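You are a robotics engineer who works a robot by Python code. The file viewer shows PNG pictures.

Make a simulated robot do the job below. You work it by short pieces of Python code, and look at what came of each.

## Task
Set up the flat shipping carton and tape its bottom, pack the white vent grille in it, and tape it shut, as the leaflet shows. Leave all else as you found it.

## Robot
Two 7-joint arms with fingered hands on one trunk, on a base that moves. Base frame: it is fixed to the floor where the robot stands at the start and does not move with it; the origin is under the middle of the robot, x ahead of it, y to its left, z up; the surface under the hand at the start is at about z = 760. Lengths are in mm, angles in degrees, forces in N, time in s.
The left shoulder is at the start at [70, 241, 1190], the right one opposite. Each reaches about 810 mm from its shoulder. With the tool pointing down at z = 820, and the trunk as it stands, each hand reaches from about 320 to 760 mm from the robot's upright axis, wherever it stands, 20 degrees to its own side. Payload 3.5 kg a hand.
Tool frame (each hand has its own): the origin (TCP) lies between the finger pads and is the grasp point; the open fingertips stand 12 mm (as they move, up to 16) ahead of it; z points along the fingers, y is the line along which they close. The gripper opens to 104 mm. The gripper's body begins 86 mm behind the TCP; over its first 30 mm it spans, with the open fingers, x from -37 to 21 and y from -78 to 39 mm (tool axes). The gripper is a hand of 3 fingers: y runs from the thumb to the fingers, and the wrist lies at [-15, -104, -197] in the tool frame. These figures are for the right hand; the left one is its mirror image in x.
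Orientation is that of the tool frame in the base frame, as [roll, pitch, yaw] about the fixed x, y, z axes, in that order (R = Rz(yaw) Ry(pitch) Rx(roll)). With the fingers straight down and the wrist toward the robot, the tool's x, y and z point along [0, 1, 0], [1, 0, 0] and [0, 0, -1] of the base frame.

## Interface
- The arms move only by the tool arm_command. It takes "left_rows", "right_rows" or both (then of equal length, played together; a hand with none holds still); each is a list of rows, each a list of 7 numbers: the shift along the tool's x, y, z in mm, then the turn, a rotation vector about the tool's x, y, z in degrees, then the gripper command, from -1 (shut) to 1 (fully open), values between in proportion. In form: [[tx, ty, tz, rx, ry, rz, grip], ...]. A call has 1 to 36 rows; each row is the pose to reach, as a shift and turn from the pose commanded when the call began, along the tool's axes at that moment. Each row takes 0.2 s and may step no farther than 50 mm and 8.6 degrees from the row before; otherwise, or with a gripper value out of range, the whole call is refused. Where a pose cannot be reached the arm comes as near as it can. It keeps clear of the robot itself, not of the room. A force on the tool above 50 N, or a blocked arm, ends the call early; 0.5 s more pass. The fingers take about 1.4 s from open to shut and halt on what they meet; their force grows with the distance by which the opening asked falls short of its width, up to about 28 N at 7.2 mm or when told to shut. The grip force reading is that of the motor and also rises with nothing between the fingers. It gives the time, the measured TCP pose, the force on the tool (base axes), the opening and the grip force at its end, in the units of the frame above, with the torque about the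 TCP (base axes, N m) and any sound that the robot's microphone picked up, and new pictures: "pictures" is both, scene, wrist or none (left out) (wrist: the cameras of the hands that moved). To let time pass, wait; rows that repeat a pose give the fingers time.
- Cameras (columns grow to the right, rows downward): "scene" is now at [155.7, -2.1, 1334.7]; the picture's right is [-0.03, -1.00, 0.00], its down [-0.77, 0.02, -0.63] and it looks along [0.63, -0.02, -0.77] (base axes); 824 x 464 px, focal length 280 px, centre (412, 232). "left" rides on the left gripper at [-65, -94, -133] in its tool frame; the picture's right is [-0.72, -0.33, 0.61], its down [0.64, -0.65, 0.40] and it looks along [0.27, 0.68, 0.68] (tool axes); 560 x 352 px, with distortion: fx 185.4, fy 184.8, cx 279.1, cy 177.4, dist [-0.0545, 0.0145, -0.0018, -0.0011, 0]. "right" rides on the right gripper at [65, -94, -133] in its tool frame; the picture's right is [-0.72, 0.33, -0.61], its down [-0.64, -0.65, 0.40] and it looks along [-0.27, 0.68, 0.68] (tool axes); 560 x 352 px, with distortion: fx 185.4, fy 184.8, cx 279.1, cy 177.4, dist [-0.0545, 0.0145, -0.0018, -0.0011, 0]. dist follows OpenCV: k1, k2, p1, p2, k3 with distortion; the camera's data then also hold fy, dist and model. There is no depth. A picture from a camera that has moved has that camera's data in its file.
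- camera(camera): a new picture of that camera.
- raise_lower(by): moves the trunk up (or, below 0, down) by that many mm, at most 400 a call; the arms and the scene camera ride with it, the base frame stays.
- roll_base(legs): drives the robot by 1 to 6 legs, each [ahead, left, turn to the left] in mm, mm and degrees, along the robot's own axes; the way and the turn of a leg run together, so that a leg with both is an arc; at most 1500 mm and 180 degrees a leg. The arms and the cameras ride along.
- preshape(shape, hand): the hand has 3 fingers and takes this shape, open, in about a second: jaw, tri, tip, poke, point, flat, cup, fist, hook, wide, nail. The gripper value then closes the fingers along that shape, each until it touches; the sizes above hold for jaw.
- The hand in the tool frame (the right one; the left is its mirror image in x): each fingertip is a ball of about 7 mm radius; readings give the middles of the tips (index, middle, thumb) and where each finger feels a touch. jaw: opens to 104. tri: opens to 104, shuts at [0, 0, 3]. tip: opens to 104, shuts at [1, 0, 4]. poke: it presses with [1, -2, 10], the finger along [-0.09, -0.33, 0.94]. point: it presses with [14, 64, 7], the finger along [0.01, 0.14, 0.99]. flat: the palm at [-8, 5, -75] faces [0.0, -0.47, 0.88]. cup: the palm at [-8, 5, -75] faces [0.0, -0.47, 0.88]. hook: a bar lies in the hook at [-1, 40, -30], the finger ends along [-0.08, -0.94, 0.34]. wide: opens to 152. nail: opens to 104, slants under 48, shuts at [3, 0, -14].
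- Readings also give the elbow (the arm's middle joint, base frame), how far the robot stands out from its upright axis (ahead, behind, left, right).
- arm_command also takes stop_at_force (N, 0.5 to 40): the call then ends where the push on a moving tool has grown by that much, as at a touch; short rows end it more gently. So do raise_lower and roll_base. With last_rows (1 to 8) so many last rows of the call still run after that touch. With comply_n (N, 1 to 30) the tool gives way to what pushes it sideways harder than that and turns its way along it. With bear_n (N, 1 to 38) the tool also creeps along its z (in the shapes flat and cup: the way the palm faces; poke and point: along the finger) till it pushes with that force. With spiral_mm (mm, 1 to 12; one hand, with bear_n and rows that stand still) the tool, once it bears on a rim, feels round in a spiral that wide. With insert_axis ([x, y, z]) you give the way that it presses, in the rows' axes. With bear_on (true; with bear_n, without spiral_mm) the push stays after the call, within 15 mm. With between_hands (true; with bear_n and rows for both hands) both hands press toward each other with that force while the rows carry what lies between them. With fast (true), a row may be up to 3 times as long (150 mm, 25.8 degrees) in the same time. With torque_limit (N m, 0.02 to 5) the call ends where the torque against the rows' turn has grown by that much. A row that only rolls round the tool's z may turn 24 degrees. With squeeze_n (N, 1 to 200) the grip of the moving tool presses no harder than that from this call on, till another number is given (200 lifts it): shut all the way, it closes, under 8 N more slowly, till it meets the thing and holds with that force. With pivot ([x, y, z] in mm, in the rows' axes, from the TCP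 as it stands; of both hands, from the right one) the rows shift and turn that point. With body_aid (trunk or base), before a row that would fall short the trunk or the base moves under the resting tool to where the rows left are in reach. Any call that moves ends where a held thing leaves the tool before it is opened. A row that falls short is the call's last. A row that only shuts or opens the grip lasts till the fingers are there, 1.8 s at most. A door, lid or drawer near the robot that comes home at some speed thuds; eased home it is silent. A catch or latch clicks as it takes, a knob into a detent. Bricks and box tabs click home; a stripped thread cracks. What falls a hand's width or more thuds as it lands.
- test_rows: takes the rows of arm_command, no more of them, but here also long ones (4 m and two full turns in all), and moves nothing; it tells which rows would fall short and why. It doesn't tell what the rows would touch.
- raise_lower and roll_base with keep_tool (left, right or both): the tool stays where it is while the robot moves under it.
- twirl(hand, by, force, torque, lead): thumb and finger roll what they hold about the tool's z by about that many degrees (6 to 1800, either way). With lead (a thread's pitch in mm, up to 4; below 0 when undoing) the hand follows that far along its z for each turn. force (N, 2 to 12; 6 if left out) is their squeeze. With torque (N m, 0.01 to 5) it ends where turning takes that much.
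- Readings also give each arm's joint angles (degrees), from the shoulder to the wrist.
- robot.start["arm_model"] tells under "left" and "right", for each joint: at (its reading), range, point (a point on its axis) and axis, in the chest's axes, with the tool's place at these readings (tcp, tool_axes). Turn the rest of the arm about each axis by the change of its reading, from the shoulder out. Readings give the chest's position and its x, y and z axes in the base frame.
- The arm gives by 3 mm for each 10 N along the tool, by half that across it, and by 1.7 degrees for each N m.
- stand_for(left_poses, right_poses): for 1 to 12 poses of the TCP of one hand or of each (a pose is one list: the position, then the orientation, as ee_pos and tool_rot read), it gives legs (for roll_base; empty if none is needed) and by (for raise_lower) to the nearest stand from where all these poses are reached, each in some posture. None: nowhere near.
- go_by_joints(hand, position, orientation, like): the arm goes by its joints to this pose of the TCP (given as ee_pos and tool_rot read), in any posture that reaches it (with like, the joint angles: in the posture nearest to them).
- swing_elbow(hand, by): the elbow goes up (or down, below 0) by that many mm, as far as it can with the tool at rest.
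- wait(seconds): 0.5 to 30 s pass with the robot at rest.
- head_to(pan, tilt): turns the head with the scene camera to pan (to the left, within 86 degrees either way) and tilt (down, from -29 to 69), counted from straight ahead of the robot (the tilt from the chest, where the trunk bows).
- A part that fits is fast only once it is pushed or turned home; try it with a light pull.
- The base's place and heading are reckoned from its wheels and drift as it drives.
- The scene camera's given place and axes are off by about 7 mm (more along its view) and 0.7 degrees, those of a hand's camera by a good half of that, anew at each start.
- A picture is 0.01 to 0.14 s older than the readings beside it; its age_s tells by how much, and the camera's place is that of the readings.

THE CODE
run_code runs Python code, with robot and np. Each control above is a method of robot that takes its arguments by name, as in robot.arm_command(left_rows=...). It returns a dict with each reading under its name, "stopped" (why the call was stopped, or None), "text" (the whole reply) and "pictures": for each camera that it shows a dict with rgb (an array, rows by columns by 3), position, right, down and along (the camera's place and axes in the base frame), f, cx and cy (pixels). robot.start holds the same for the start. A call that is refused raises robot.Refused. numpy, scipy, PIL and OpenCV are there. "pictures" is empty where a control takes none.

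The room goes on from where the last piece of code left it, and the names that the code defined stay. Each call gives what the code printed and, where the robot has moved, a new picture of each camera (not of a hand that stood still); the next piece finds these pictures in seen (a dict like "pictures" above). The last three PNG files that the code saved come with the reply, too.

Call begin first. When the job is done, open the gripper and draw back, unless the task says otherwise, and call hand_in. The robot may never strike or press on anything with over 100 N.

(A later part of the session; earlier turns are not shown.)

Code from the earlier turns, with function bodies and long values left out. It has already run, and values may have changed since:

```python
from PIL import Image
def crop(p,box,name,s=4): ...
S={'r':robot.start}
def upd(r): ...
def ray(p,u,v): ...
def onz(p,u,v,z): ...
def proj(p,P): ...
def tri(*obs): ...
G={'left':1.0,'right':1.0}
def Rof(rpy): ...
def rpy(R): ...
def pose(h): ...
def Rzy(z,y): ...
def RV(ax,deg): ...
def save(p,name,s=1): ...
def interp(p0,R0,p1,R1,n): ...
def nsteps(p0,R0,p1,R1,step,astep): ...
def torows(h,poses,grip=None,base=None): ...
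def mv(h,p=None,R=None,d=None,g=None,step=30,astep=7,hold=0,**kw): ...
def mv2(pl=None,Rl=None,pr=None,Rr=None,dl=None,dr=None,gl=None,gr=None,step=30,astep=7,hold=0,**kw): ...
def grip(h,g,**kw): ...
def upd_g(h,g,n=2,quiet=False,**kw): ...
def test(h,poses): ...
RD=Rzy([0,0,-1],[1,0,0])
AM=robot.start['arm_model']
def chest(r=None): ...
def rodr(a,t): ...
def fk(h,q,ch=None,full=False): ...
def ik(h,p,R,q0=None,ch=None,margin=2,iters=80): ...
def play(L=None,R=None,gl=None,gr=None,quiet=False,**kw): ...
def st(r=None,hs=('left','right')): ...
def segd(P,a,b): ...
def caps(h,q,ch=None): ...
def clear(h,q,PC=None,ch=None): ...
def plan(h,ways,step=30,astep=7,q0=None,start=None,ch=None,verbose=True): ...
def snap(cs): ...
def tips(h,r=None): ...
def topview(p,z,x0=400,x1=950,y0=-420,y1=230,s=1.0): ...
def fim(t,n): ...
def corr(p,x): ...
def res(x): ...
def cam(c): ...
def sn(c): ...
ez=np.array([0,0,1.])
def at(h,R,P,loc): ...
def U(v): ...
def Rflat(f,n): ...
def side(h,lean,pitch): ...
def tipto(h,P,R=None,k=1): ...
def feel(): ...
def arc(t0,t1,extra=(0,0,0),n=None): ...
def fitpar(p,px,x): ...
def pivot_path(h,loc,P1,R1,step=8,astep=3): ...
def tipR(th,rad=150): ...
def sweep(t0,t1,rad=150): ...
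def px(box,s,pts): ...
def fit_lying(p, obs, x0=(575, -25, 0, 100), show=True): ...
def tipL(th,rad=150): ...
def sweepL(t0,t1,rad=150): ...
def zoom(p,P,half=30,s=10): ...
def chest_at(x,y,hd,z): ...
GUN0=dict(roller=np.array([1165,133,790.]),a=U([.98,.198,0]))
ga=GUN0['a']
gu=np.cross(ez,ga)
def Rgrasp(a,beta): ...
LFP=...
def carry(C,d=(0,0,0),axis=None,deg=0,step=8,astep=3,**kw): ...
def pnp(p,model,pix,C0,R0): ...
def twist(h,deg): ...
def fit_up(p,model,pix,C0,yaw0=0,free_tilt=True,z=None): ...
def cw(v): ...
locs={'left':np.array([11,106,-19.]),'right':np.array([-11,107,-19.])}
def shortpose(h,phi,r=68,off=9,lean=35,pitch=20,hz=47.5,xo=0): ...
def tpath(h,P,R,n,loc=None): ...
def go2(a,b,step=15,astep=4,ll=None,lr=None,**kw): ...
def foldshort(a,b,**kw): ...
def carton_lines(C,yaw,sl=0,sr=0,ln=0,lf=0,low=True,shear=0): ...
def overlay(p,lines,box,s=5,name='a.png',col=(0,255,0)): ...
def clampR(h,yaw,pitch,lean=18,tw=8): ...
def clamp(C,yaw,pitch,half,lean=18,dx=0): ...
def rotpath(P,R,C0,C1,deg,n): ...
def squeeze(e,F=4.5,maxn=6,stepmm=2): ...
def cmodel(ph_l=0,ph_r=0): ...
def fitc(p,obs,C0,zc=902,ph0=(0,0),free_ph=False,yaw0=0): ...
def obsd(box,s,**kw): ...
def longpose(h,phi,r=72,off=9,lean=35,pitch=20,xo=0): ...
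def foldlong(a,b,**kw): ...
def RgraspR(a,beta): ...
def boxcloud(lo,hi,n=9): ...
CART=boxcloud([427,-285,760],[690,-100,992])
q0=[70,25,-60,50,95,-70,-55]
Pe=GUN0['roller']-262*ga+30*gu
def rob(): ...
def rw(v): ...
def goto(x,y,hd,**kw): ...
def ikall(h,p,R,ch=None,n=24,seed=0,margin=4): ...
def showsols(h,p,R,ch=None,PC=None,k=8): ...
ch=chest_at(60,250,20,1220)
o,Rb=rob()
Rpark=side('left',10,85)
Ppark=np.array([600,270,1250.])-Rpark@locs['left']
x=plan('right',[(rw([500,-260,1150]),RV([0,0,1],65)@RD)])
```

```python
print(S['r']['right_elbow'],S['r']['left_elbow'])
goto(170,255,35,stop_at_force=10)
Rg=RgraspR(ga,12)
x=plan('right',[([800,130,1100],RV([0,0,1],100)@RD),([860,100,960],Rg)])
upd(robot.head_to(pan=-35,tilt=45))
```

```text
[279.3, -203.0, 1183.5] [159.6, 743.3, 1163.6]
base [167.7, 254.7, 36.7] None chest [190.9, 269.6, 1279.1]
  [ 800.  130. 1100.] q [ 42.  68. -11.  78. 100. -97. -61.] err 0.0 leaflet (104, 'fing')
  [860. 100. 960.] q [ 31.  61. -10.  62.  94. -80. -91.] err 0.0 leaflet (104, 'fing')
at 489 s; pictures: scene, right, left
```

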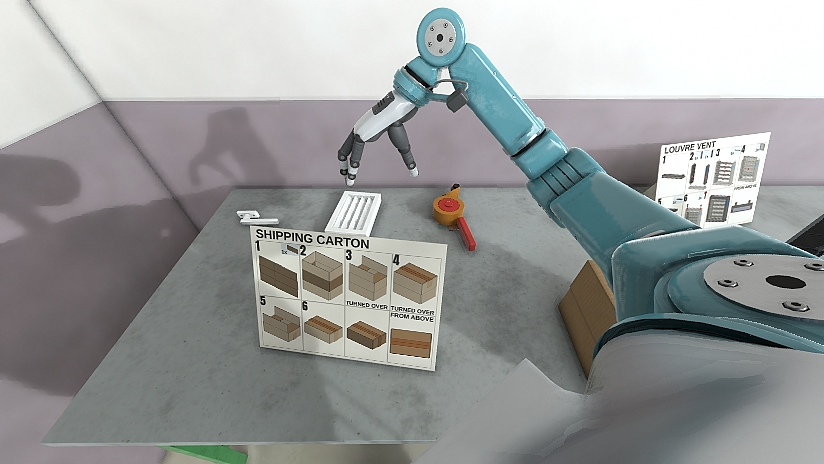

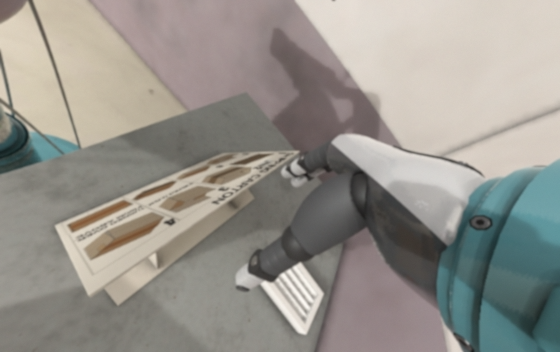

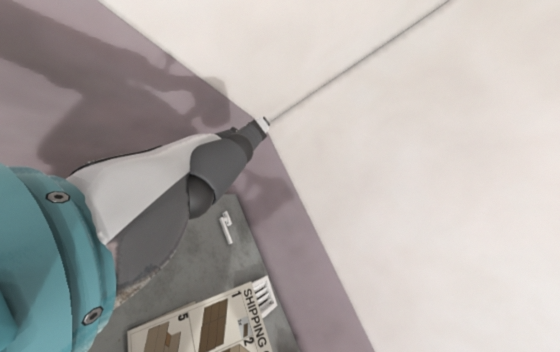

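```python
pF=sn('scene');pFr=sn('right')
Image.fromarray(np.hstack([topview(pF,815,x0=820,x1=1240,y0=40,y1=280,s=2),topview(pF,785,x0=820,x1=1240,y0=350,y1=650,s=2),topview(pFr,785,x0=820,x1=1240,y0=350,y1=650,s=2)])).save('a.png')
play(R=x)
r=upd(robot.raise_lower(by=-80)); st()
```

```text
R [860.0, 99.9, 963.4] [-179.9, 11.9, -168.8] F [0.2, 0.2, 0.3] T [-0.02, 0.02, -0.02] w 103.6 gf 0.1 q [30, 60, -8, 62, 93, -81, -90]
L [454.1, 728.8, 1199.6] [-54.9, 78.8, -79.9] F [-0.3, 0.9, -0.7] T [0.02, 0.0, 0.02] w 96.2 gf 0.2 q [23, 42, 3, 135, 44, -48, 116]
R [859.6, 100.2, 881.4] [-179.9, 12.2, -168.8] F [-0.5, 0.2, -0.5] T [-0.02, 0.01, -0.04] w 103.6 gf 0.0 q [25, 58, 5, 68, 88, -85, -88]
at 494 s; pictures: scene, right, left, a.png
```

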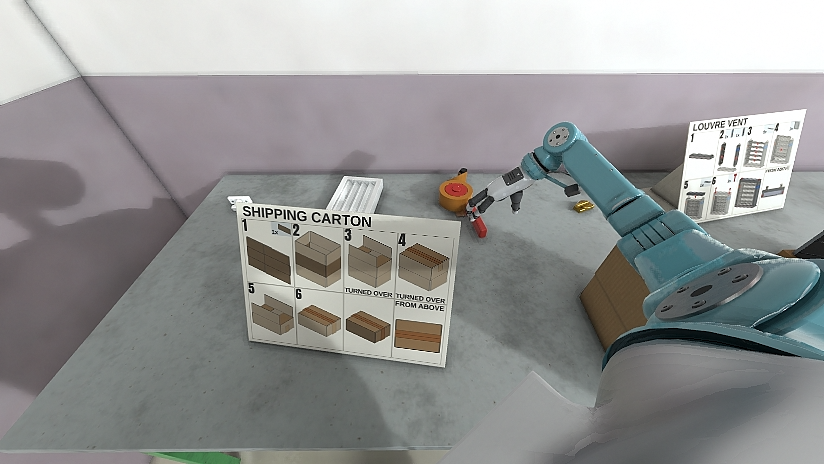

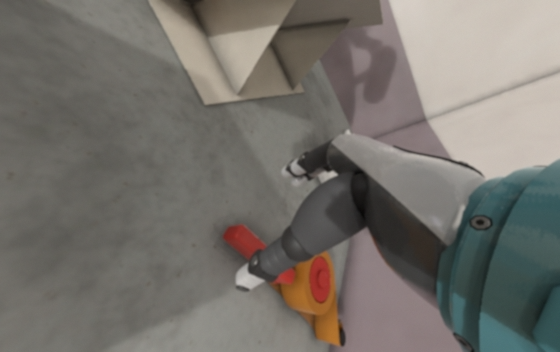

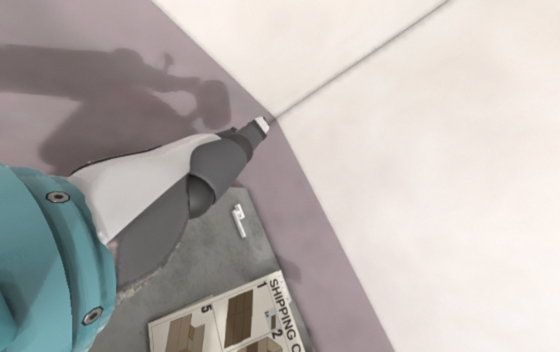

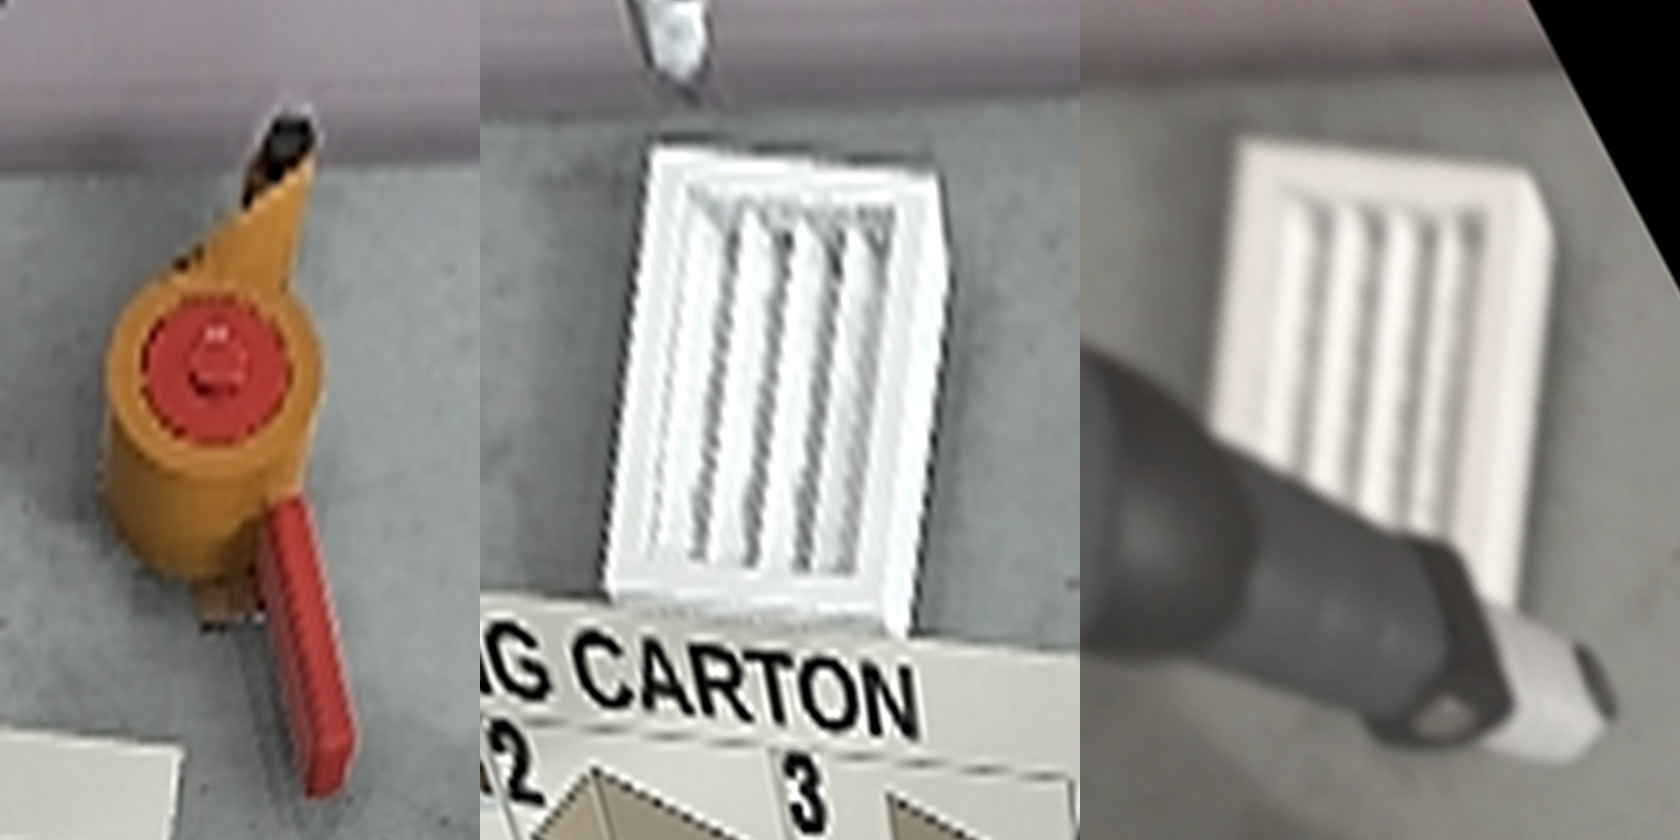

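```python
print(S['r']['right_elbow'],clear('right',S['r']['right_joint angles'],CART))
r=upd(robot.swing_elbow(hand='right',by=100)); st(r,['right']);print(r['right_elbow'],clear('right',r['right_joint angles'],CART))
pr=cam('right');ps=cam('scene')
def gun_lines(roller,a,n=ez):
    u=np.cross(n,a);W=lambda A,Uu,N:roller+A*a+Uu*u+N*n;th=np.linspace(0,2*np.pi,25);out=[]
    for N in (-24,25): out.append([W(-104.4+53*np.cos(t),58.8+53*np.sin(t),N) for t in th]);out.append([W(12*np.cos(t),12*np.sin(t),N) for t in th[::2]])
    for N in (-12,12): out.append([W(-165,21,N),W(-287,21,N),W(-287,39,N),W(-165,39,N),W(-165,21,N)])
    return out
gr=GUN0['roller']+[4,2,0]
a_=overlay(pr,gun_lines(gr,ga),(200,200,380,352),5,None);b_=overlay(pF,gun_lines(gr,ga),(410,170,500,265),8,None)
Image.fromarray(np.hstack([a_,b_])).save('a.png')
```

```text
[580.6, -60.5, 1053.5] (14, 'upper')
R [860.0, 100.6, 880.9] [-179.9, 12.2, -168.8] F [0.7, -0.8, -0.1] T [0.0, -0.02, 0.0] w 103.6 gf 0.0 q [52, 78, -57, 68, 125, -61, -96]
[599.0, -92.5, 1144.8] (83, 'fore')
at 496 s; pictures: scene, a.png
```

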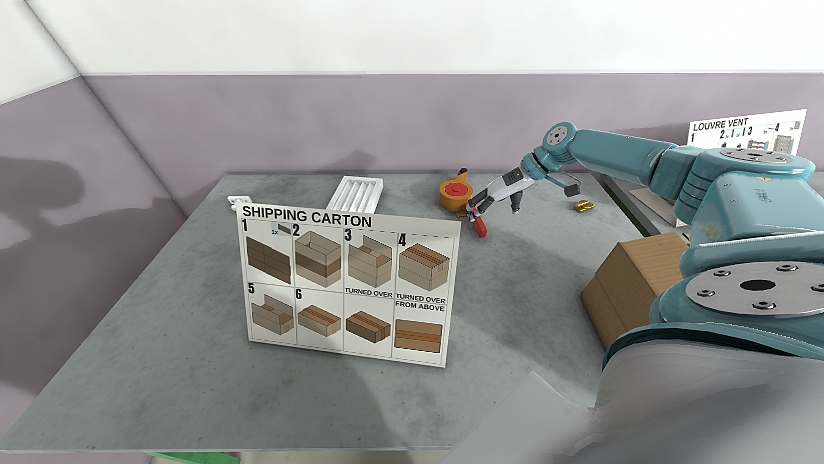

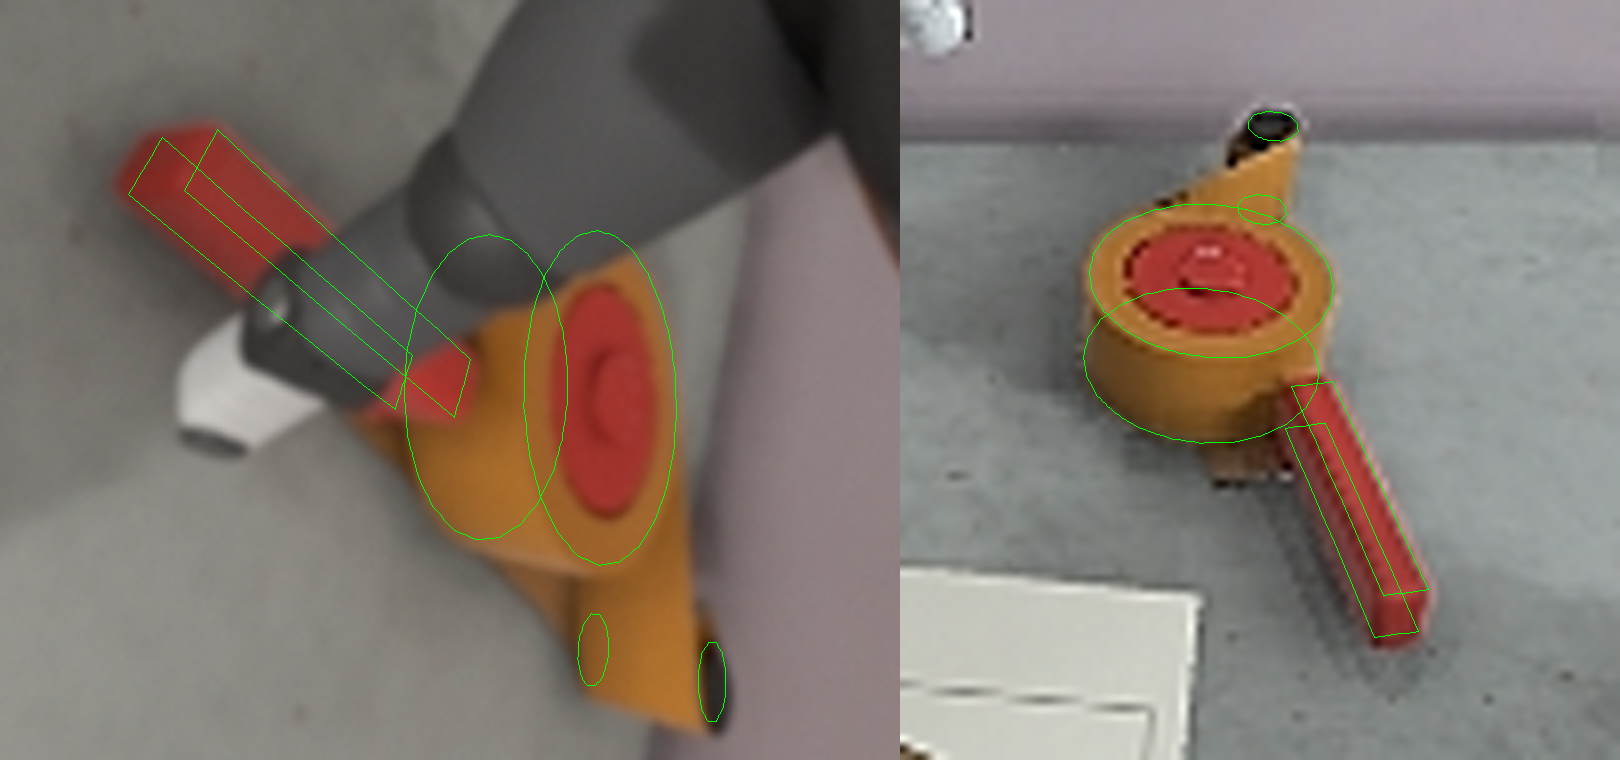

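```python
Pe=gr-266*ga+30*gu;Pe[2]=791
x=plan('right',[(Pe+[0,0,45],Rg),(Pe,Rg)])
play(R=x[:-2],gr=0.2,quiet=True); mv('right',Pe,Rg,step=6,stop_at_force=4)
r=grip('right',-1,squeeze_n=200,n=3); print(r['right_fingertips'])
P,R=pose('right')
x=plan('right',[(P-[190,10,0],R)],step=10)
print(min(clear('right',ik('right',*w)[0],CART) for w in x[::4]))
```

```text
[902. 112. 836.] q [  58.   62.  -57.   42.  121.  -68. -106.] err 0.2 leaflet (194, 'fore')
  [902. 112. 791.] q [  58.   55.  -57.   28.  122.  -69. -115.] err 0.3 leaflet (160, 'upper')
R [900.7, 112.4, 789.3] [179.9, 11.9, -168.4] F [0.3, -0.1, -0.1] T [0.04, 0.02, 0.01] w 63.7 gf 0.1 q [58, 54, -55, 26, 120, -70, -116]
R [901.8, 112.3, 788.6] [180.0, 11.9, -168.7] F [0.8, 0.7, -0.3] T [-0.02, 0.02, 0.08] w 13.0 gf 28.0 q [58, 54, -55, 27, 120, -70, -115]
   left_mean force : [0.04, -0.14, 0.0]
   right_mean force : [-0.18, 0.28, 0.22]
   right_touch : [[2.7, 8.5, 4.1], [-12.1, 7.9, 4.4], [-1.4, -14.1, 2.8]]
[[3.2, 12.2, 3.6], [-11.5, 11.5, 3.8], [-0.8, -19.2, 3.6]]
  [712. 102. 789.] q [  20.   92.  -59.  101.  146.  -24. -111.] err 0.3 leaflet (119, 'palm')
(24, 'fore')
at 502 s; pictures: scene, right
```

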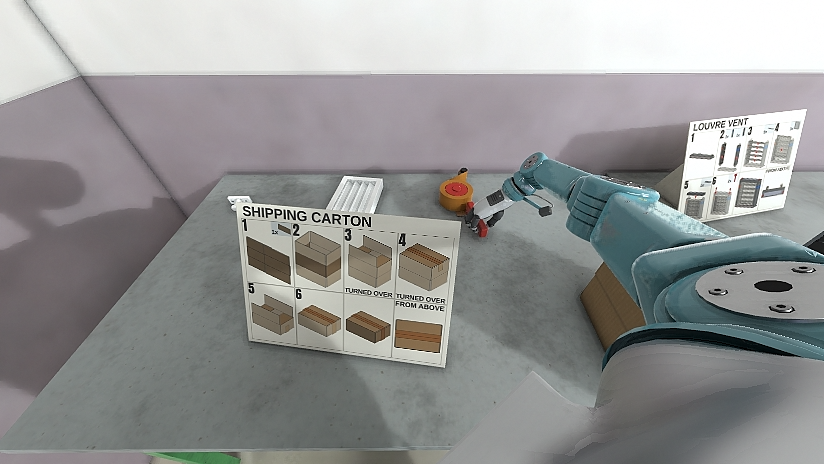

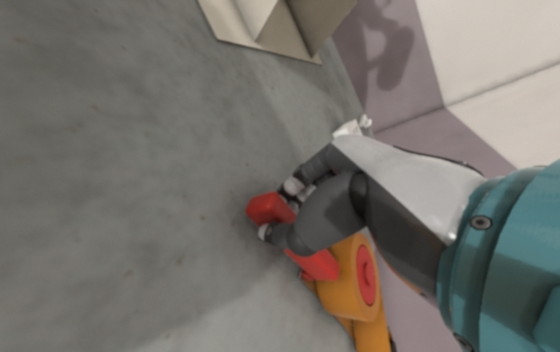

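```python
r=mv('right',d=[-80,-5,0],step=8,stop_at_force=10);print(clear('right',r['right_joint angles'],CART),r['right_elbow'])
r=mv('right',d=[-80,-5,0],step=8,stop_at_force=10);print(clear('right',r['right_joint angles'],CART),r['right_elbow'])
```

```text
R [820.6, 106.7, 789.5] [180.0, 11.8, -168.8] F [0.2, 0.2, 0.4] T [-0.01, 0.0, -0.03] w 13.1 gf 28.0 q [34, 75, -52, 71, 129, -49, -102]
   right_touch : [[3.0, 8.8, 4.7], [-10.0, 8.1, 3.6], [-0.9, -14.0, 3.8]]
(28, 'fore') [586.9, -93.1, 1116.7]
R [742.9, 101.9, 790.4] [180.0, 11.9, -168.8] F [0.9, -0.8, 0.5] T [0.01, 0.01, -0.06] w 12.8 gf 28.1 q [21, 88, -54, 94, 140, -31, -107]
   right_touch : [[3.4, 8.4, 3.8], [-10.3, 7.6, 3.6], [-0.9, -14.3, 2.7]]
(23, 'fore') [564.3, -128.1, 1171.1]
at 509 s; pictures: scene, right
```

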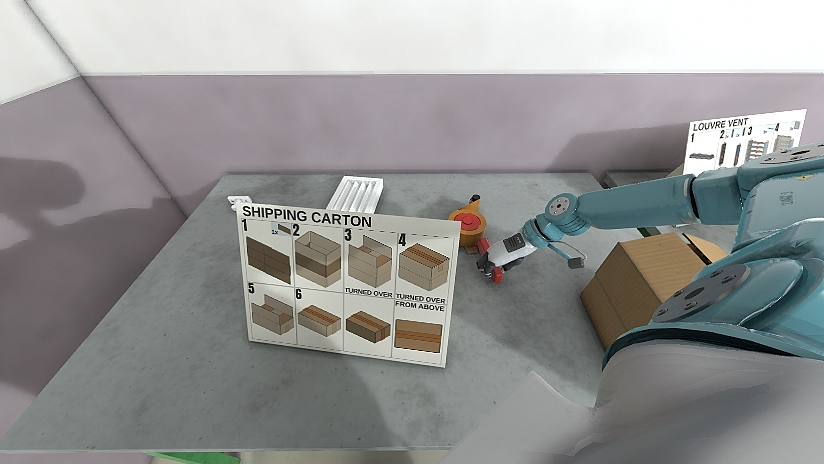

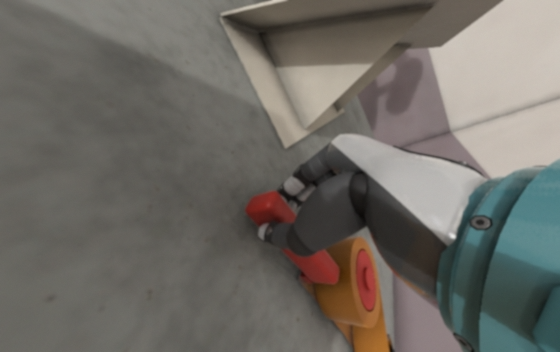

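```python
grip('right',0.1,quiet=True)
gr1=gr+[-159,-10.4,0]
Rg0=RgraspR(ga,0);Pg1=gr1-190*ga+30*gu;Pg1[2]=792
mv('right',Pg1,Rg0,step=10,astep=3,stop_at_force=4)
r=grip('right',-1,n=3); print(r['right_fingertips'])
pr0=cam('right')
r=upd(robot.wait(seconds=1.5));print(r['right_mean force'],r['right_wrist_torque'])
mv('right',d=[0,0,25],step=3)
r=upd(robot.wait(seconds=1.5));print(r['right_mean force'],r['right_wrist_torque'],r['right_fingertips'],r['right_touch'])
pr=cam('right');ps=cam('scene')
a_=overlay(pr0,gun_lines(gr1,ga),(200,150,400,352),4,None);b_=overlay(pr,gun_lines(gr1+[0,0,25],ga),(200,150,400,352),4,None)
Image.fromarray(np.hstack([a_,b_])).save('a.png')
```

```text
R [816.6, 116.1, 792.7] [-179.9, 0.2, -168.5] F [0.0, -0.1, 0.3] T [-0.01, -0.02, 0.0] w 57.1 gf 0.0 q [44, 67, -54, 58, 122, -65, -95]
R [816.4, 115.8, 792.8] [-179.9, 0.3, -168.6] F [-0.9, -1.0, 0.2] T [-0.01, 0.06, 0.0] w 9.7 gf 28.2 q [44, 67, -54, 58, 122, -65, -95]
   left_mean force : [-0.11, 0.15, 0.11]
   right_mean force : [0.04, -0.08, 0.23]
   right_touch : [[6.0, 6.4, 5.1], [-11.0, 4.9, 3.2], [-0.5, -15.7, 3.0]]
[[5.4, 9.9, 5.0], [-11.2, 10.2, 3.9], [0.3, -20.4, 3.3]]
[-0.91, -0.75, 0.52] [0.03, 0.04, 0.03]
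R [815.7, 118.7, 815.5] [-179.6, 0.0, -168.6] F [0.6, -1.1, -3.2] T [-0.12, 0.09, -0.01] w 8.4 gf 28.3 q [45, 70, -54, 63, 121, -66, -91]
   right_touch : [[5.5, 7.2, 4.7], [-12.1, 7.2, 4.7], [-0.5, -14.6, 2.4]]
[-0.17, 0.04, -2.76] [-0.14, 0.08, -0.06] [[7.4, 10.3, 4.9], [-12.6, 10.7, 5.6], [-1.6, -20.4, 3.1]] [[6.4, 7.0, 4.5], [-13.5, 6.5, 4.4], [-1.4, -14.4, 3.2]]
at 523 s; pictures: scene, right, a.png
```

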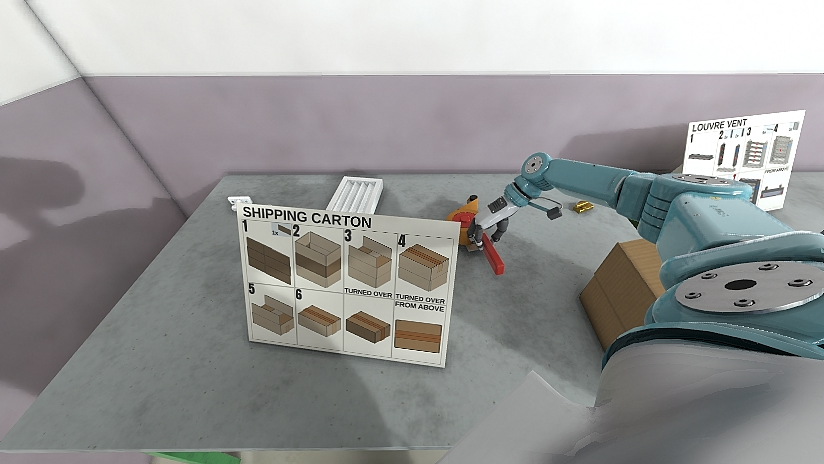

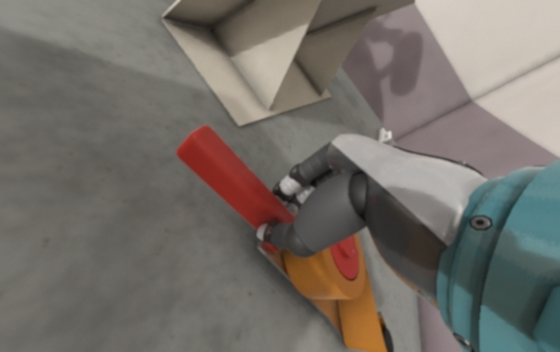

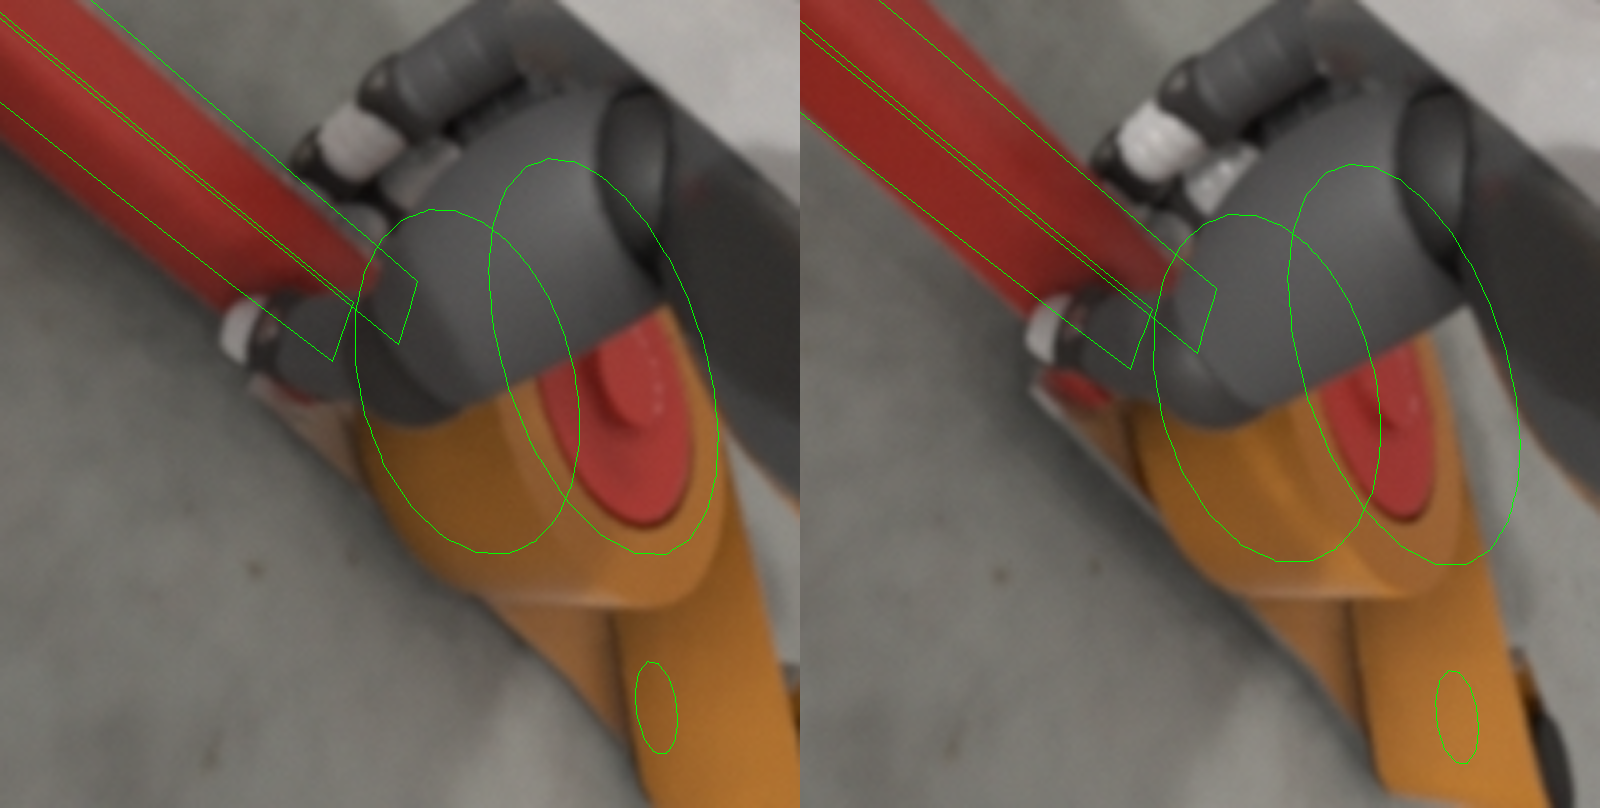

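```python
def wrench(h='right',n=4):
    F=[];T=[]
    for k in range(n):
        r=upd(robot.wait(seconds=0.5));F.append(r[h+'_mean force']);T.append(r[h+'_wrist_torque'])
    return np.mean(F,0),np.mean(T,0)
ims=[]
for k in range(2):
    mv('right',d=[0,0,22],step=3,quiet=True);F,T=wrench();print(pose('right')[0],F,T,T@ga,T@gu,S['r'].get('right_touch'))
    pr=cam('right');ims.append(overlay(pr,gun_lines(gr1+[0,0,pose('right')[0][2]-792.8],ga),(150,90,410,352),3,None))
Image.fromarray(np.hstack(ims)).save('a.png')
crop(cam('scene'),(430,170,560,290),'b.png',7)
```

```text
[817.3 116.3 839.1] [-0.08  0.23 -3.43] [-0.11  0.17  0.02] -0.07219929687631241 0.1854717270382904 [[7.4, 6.1, 4.1], [-12.3, 6.0, 5.2], [0.1, -16.4, 3.4]]
[817.6 115.9 860.1] [-0.08  0.29 -3.26] [-0.12  0.14  0.  ] -0.08598702711722074 0.15510071298205674 [[6.7, 4.9, 3.9], [-9.5, 5.4, 2.8], [0.1, -17.2, 4.0]]
at 531 s; pictures: scene, right, a.png, b.png
```

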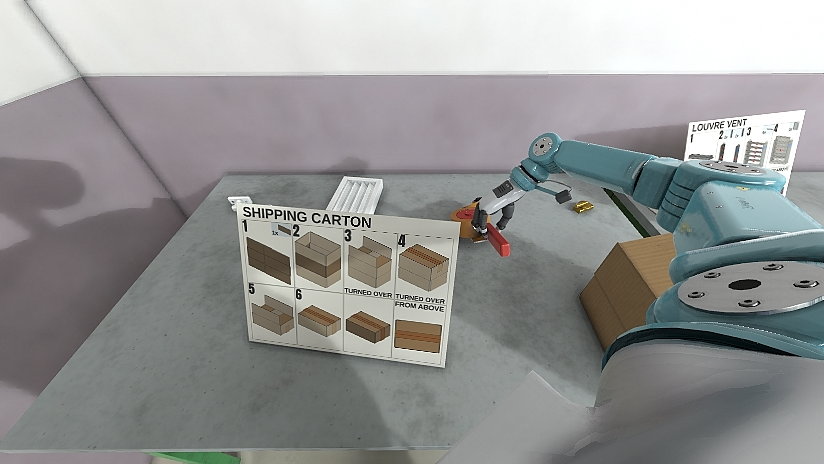

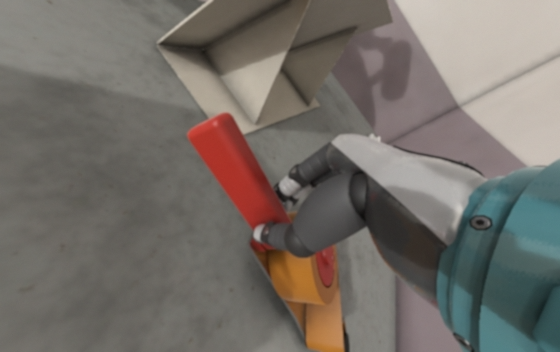

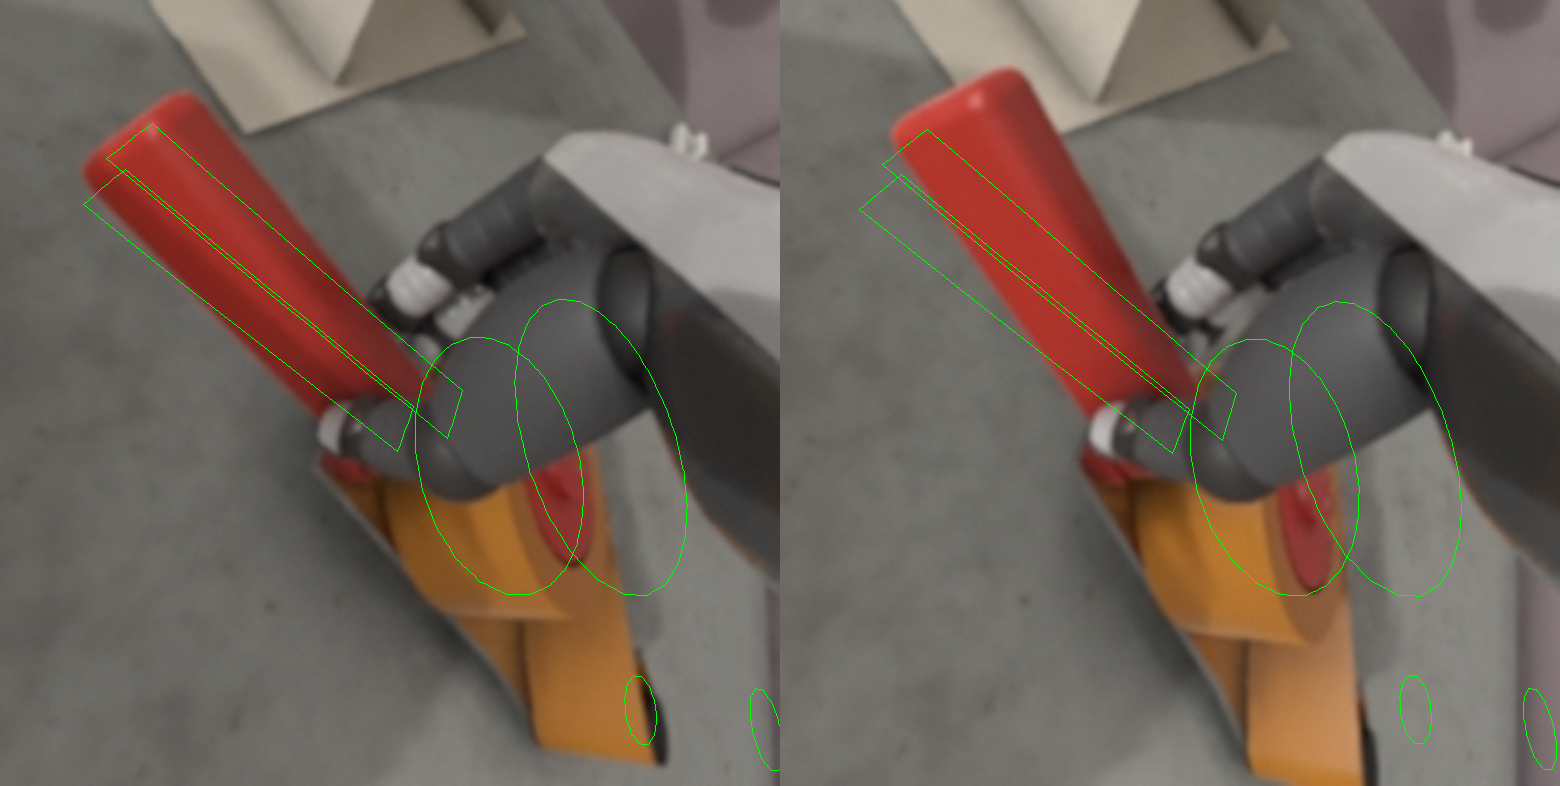

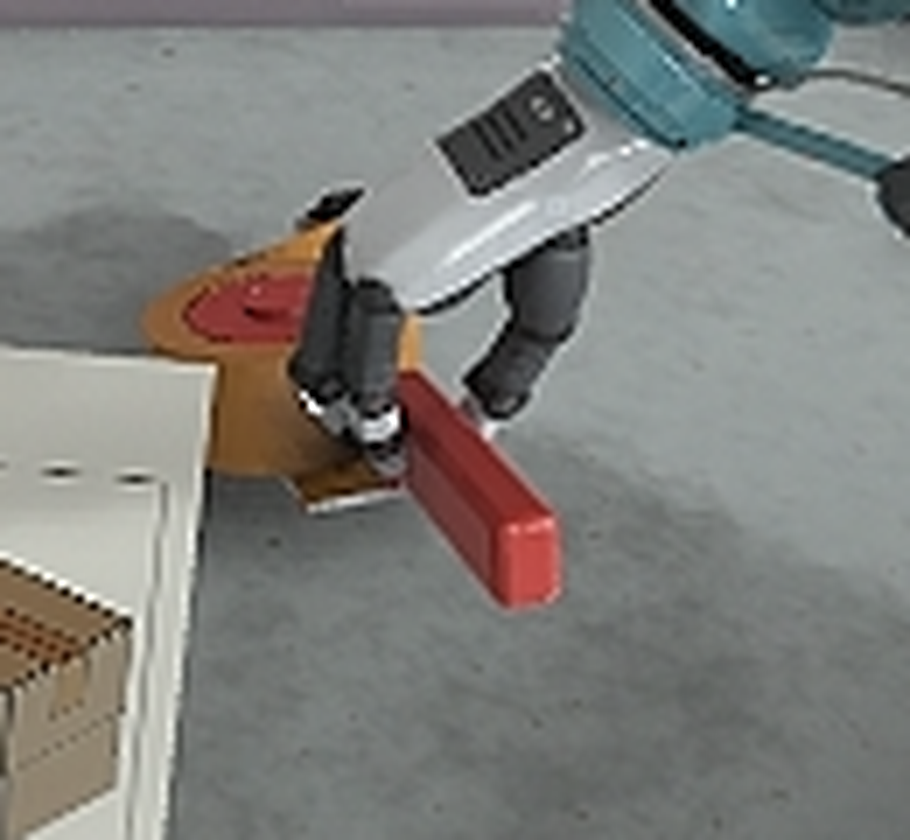

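```python
mv('right',[816.5,116,800],step=4,quiet=True)
r=mv('right',[816.5,116,792.5],step=2); print(wrench(n=2))
grip('right',-0.2,quiet=True); r=grip('right',-1,n=2)
P,R=pose('right')
r=mv('right',[770,95,793],RV([0,0,1],-22)@R,step=5,astep=2,stop_at_force=10);print(clear('right',r['right_joint angles'],CART),r['right_elbow'])
Image.fromarray(topview(cam('scene'),815,x0=600,x1=1100,y0=-100,y1=300,s=2)).save('a.png')
```

```text
R [818.0, 114.9, 795.6] [179.7, 0.2, -168.5] F [-1.9, -1.1, 0.2] T [0.1, -0.2, 0.03] w 8.7 gf 27.7 q [45, 68, -56, 59, 123, -66, -95]
   right_touch : [[5.6, 4.8, 3.8], [-12.8, 3.4, 3.5], [-0.7, -16.8, 2.1]]
(array([-0.1 , -0.3 ,  0.06]), array([ 0.11, -0.15, -0.03]))
R [817.4, 116.6, 792.5] [-179.8, 0.0, -168.7] F [1.0, -0.8, 0.2] T [0.05, -0.04, -0.06] w 13.7 gf 27.7 q [46, 68, -56, 59, 123, -65, -95]
   left_mean force : [-0.1, 0.08, 0.08]
   right_mean force : [-0.03, 0.1, 0.15]
   right_touch : [[6.1, 4.8, 3.4], [-9.6, 4.0, 2.6], [-0.1, -18.5, 3.4]]
R [770.3, 94.4, 792.4] [-179.6, -0.2, 169.6] F [1.3, 0.3, 0.6] T [0.0, 0.03, 0.08] w 10.9 gf 28.1 q [28, 86, -57, 86, 134, -34, -78]
   right_touch : [[5.7, 4.2, 2.8], [-12.3, 4.1, 4.1], [-1.2, -17.7, 2.5]]
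(25, 'fore') [567.7, -119.8, 1158.6]
at 543 s; pictures: scene, right, a.png
```

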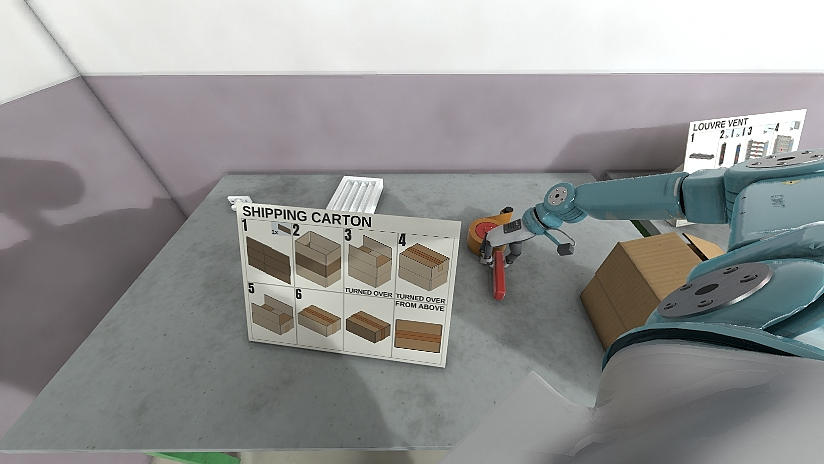

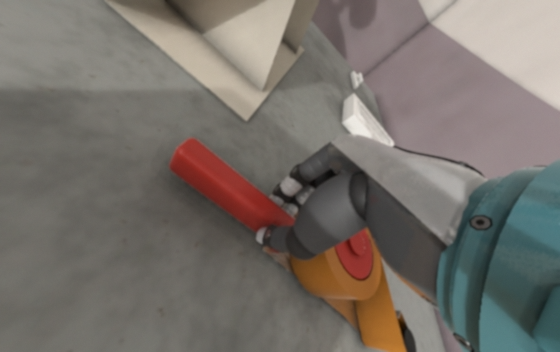

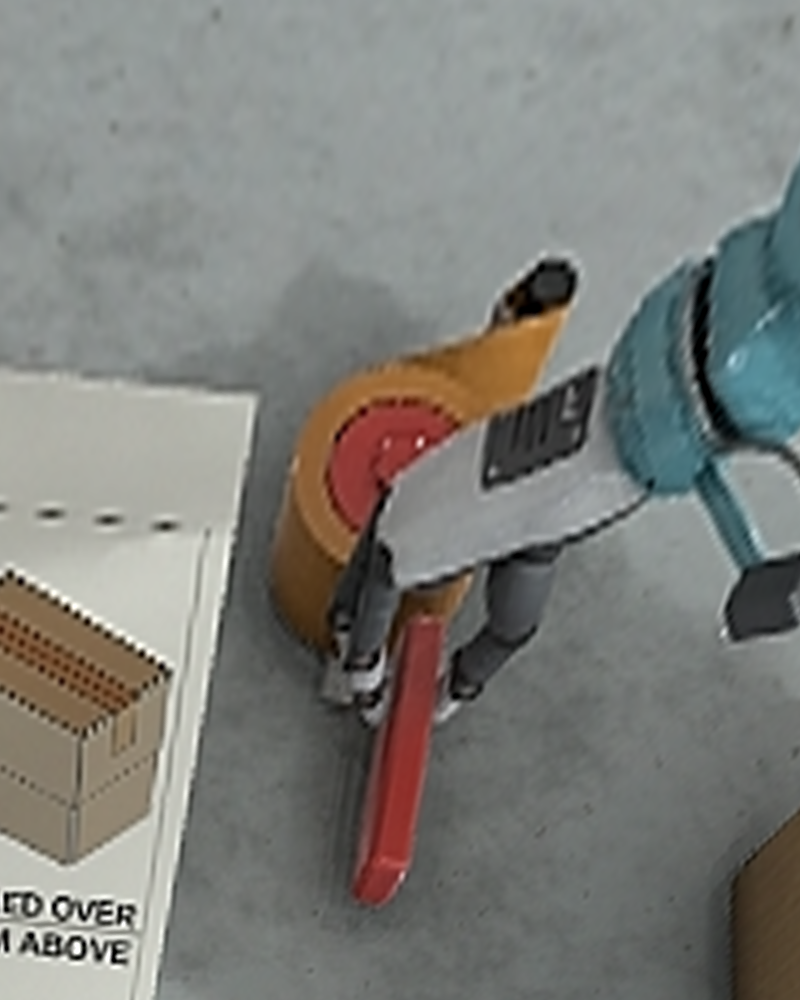

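```python
def carton_cloud(C,yaw=0,ph=67):
    pts=[]
    for x in np.linspace(-131,131,14):
        for s in (1,-1):
            for z in np.linspace(-141,51,8): pts.append([x,s*92,z])
            for r_ in np.linspace(0,90,6): pts.append([x,s*(90-r_*np.sin(np.radians(ph))),51+r_*np.cos(np.radians(ph))])
    return np.array(C)+np.array(pts)@Rof([0,0,yaw]).T
CART=carton_cloud([558,-192,902])
q=S['r']['right_joint angles']
print([clear('right',q,CART+[dx,0,0]) for dx in range(0,400,50)],[clear('right',q,LFP+[dx,0,0])[0] for dx in range(0,400,50)],[clear('left',S['r']['left_joint angles'],LFP+[dx,0,0])[0] for dx in (0,100)])
o,Rb=rob()
goto(o[0]-190,o[1],S['r']['robot x, y, heading'][2],stop_at_force=8); st(hs=['right'])
```

```text
[(53, 'fore'), (45, 'fore'), (44, 'fore'), (45, 'fore'), (44, 'fore'), (45, 'fore'), (44, 'fore'), (46, 'fore')] [172, 139, 111, 91, 71, 66, 81, 111] [308, 386]
base [-12.1, 251.2, 36.5] None chest [23.2, 283.1, 1200.3]
R [584.2, 92.5, 792.6] [-179.6, -0.3, 169.2] F [0.6, -1.8, 0.2] T [-0.02, -0.09, -0.12] w 10.6 gf 27.8 q [28, 86, -57, 86, 134, -34, -78]
   right_touch : [[11.2, 3.0, 3.1], [-10.7, 3.4, 2.4], [1.0, -19.4, 2.8]]
at 548 s; pictures: scene, right, left
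```

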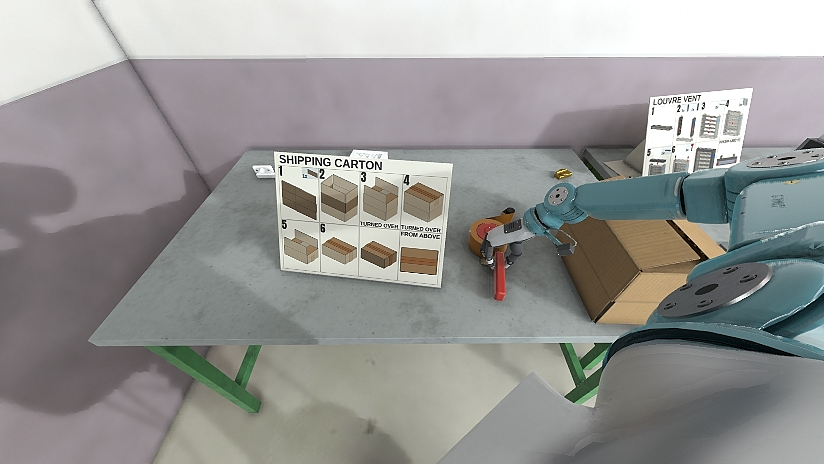

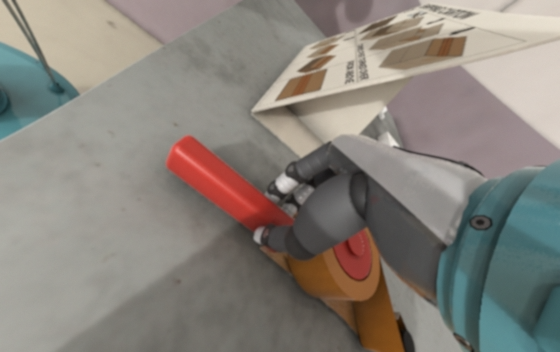

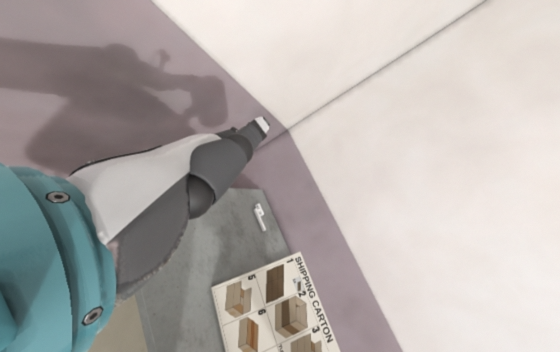

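```python
p=sn('scene');print(onz(p,400,340.5,760.5),onz(p,560,339,760.5))
o,Rb=rob()
goto(o[0]-188,o[1]-3,S['r']['robot x, y, heading'][2],stop_at_force=8); st(hs=['right'])
p=cam('scene');crop(p,(430,180,620,330),'a.png',6)
```

```text
[389.84 328.19 760.5 ] [401.02 -18.49 760.5 ]
base [-200.8, 253.2, 36.5] None chest [-161.6, 282.2, 1199.4]
R [399.1, 90.6, 793.7] [-179.7, -0.3, 169.4] F [-0.6, -0.4, 0.5] T [0.04, 0.01, 0.0] w 10.9 gf 27.5 q [28, 86, -57, 86, 135, -34, -78]
   right_touch : [[5.5, 4.4, 3.6], [-9.8, 1.6, 1.6], [1.7, -17.2, 3.2]]
at 552 s; pictures: scene, right, left, a.png
```

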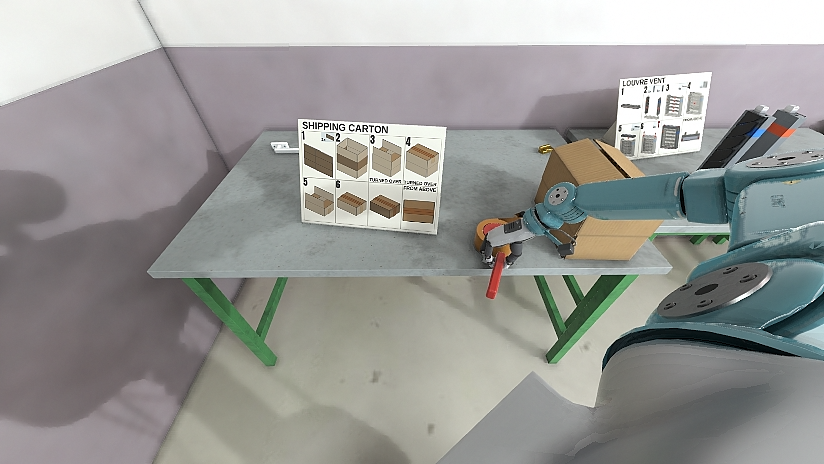

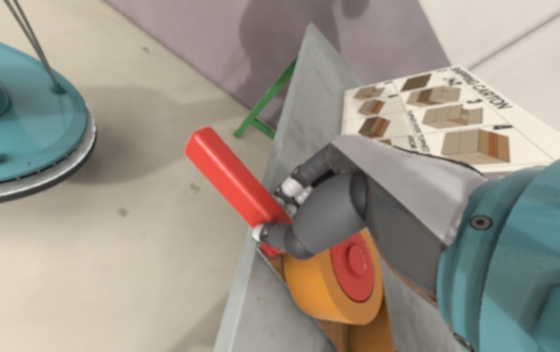

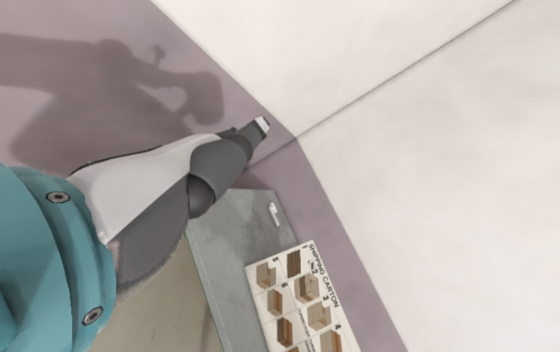

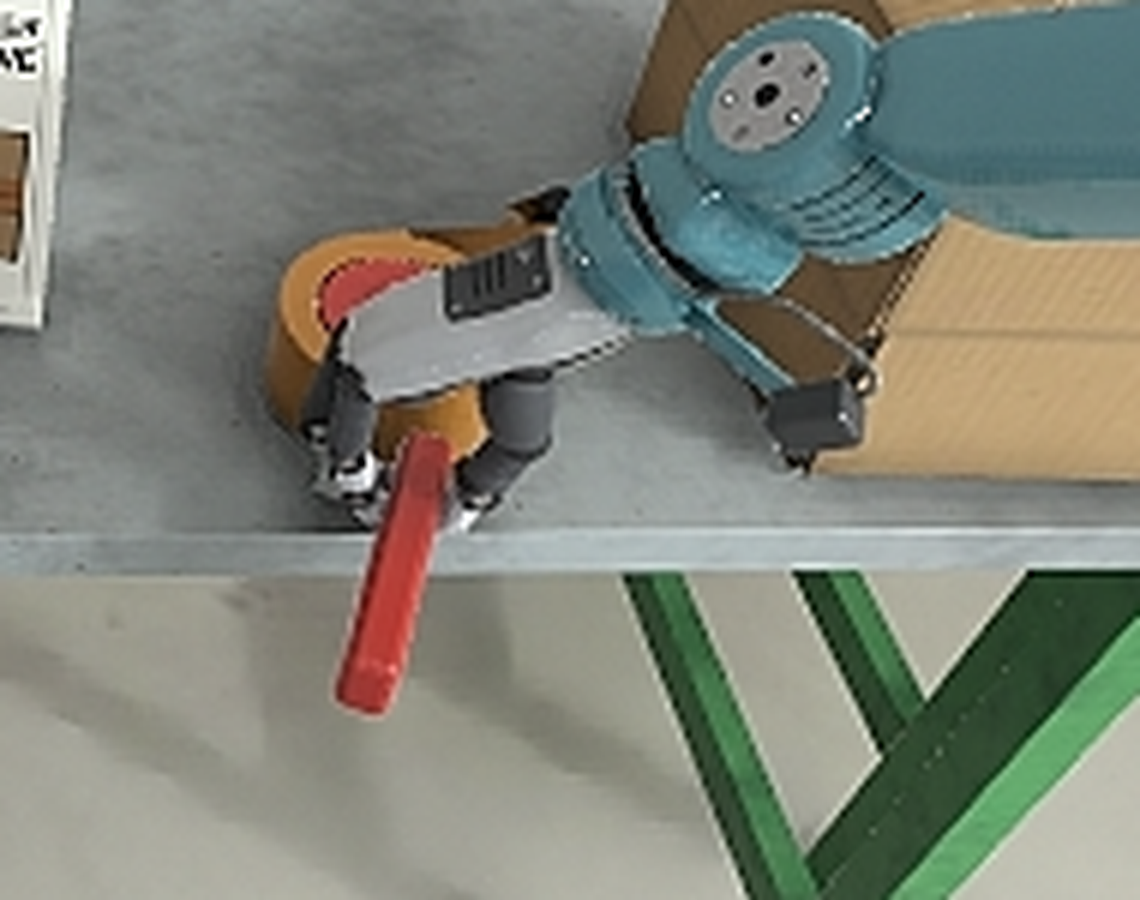

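```python
grip('right',0.3,quiet=True)
mv('right',d=[0,0,60],step=10,quiet=True)
mv('right',[380,40,1060],RV([0,0,1],60)@RD,quiet=False)
r=goto(-160,0,0); 
upd(robot.head_to(pan=0,tilt=45)); st()
```

```text
R [379.2, 40.8, 1059.9] [180.0, 0.1, 150.3] F [0.0, 0.0, 0.0] T [-0.02, 0.01, 0.03] w 65.4 gf 0.1 q [45, 125, -53, 110, 142, -44, -49]
base [-167.5, 12.8, -1.3] None chest [-120.4, 9.7, 1200.0]
L [350.8, 213.5, 1199.3] [-54.9, 78.8, -117.8] F [-0.7, 0.4, 0.1] T [-0.03, 0.0, 0.01] w 96.2 gf 0.1 q [23, 42, 3, 135, 44, -48, 116]
R [161.3, -511.6, 1060.0] [179.9, 0.1, 112.5] F [0.0, -0.9, 1.1] T [0.02, -0.01, 0.02] w 65.4 gf 0.0 q [45, 125, -53, 109, 142, -44, -49]
at 563 s; pictures: scene, right, left
```

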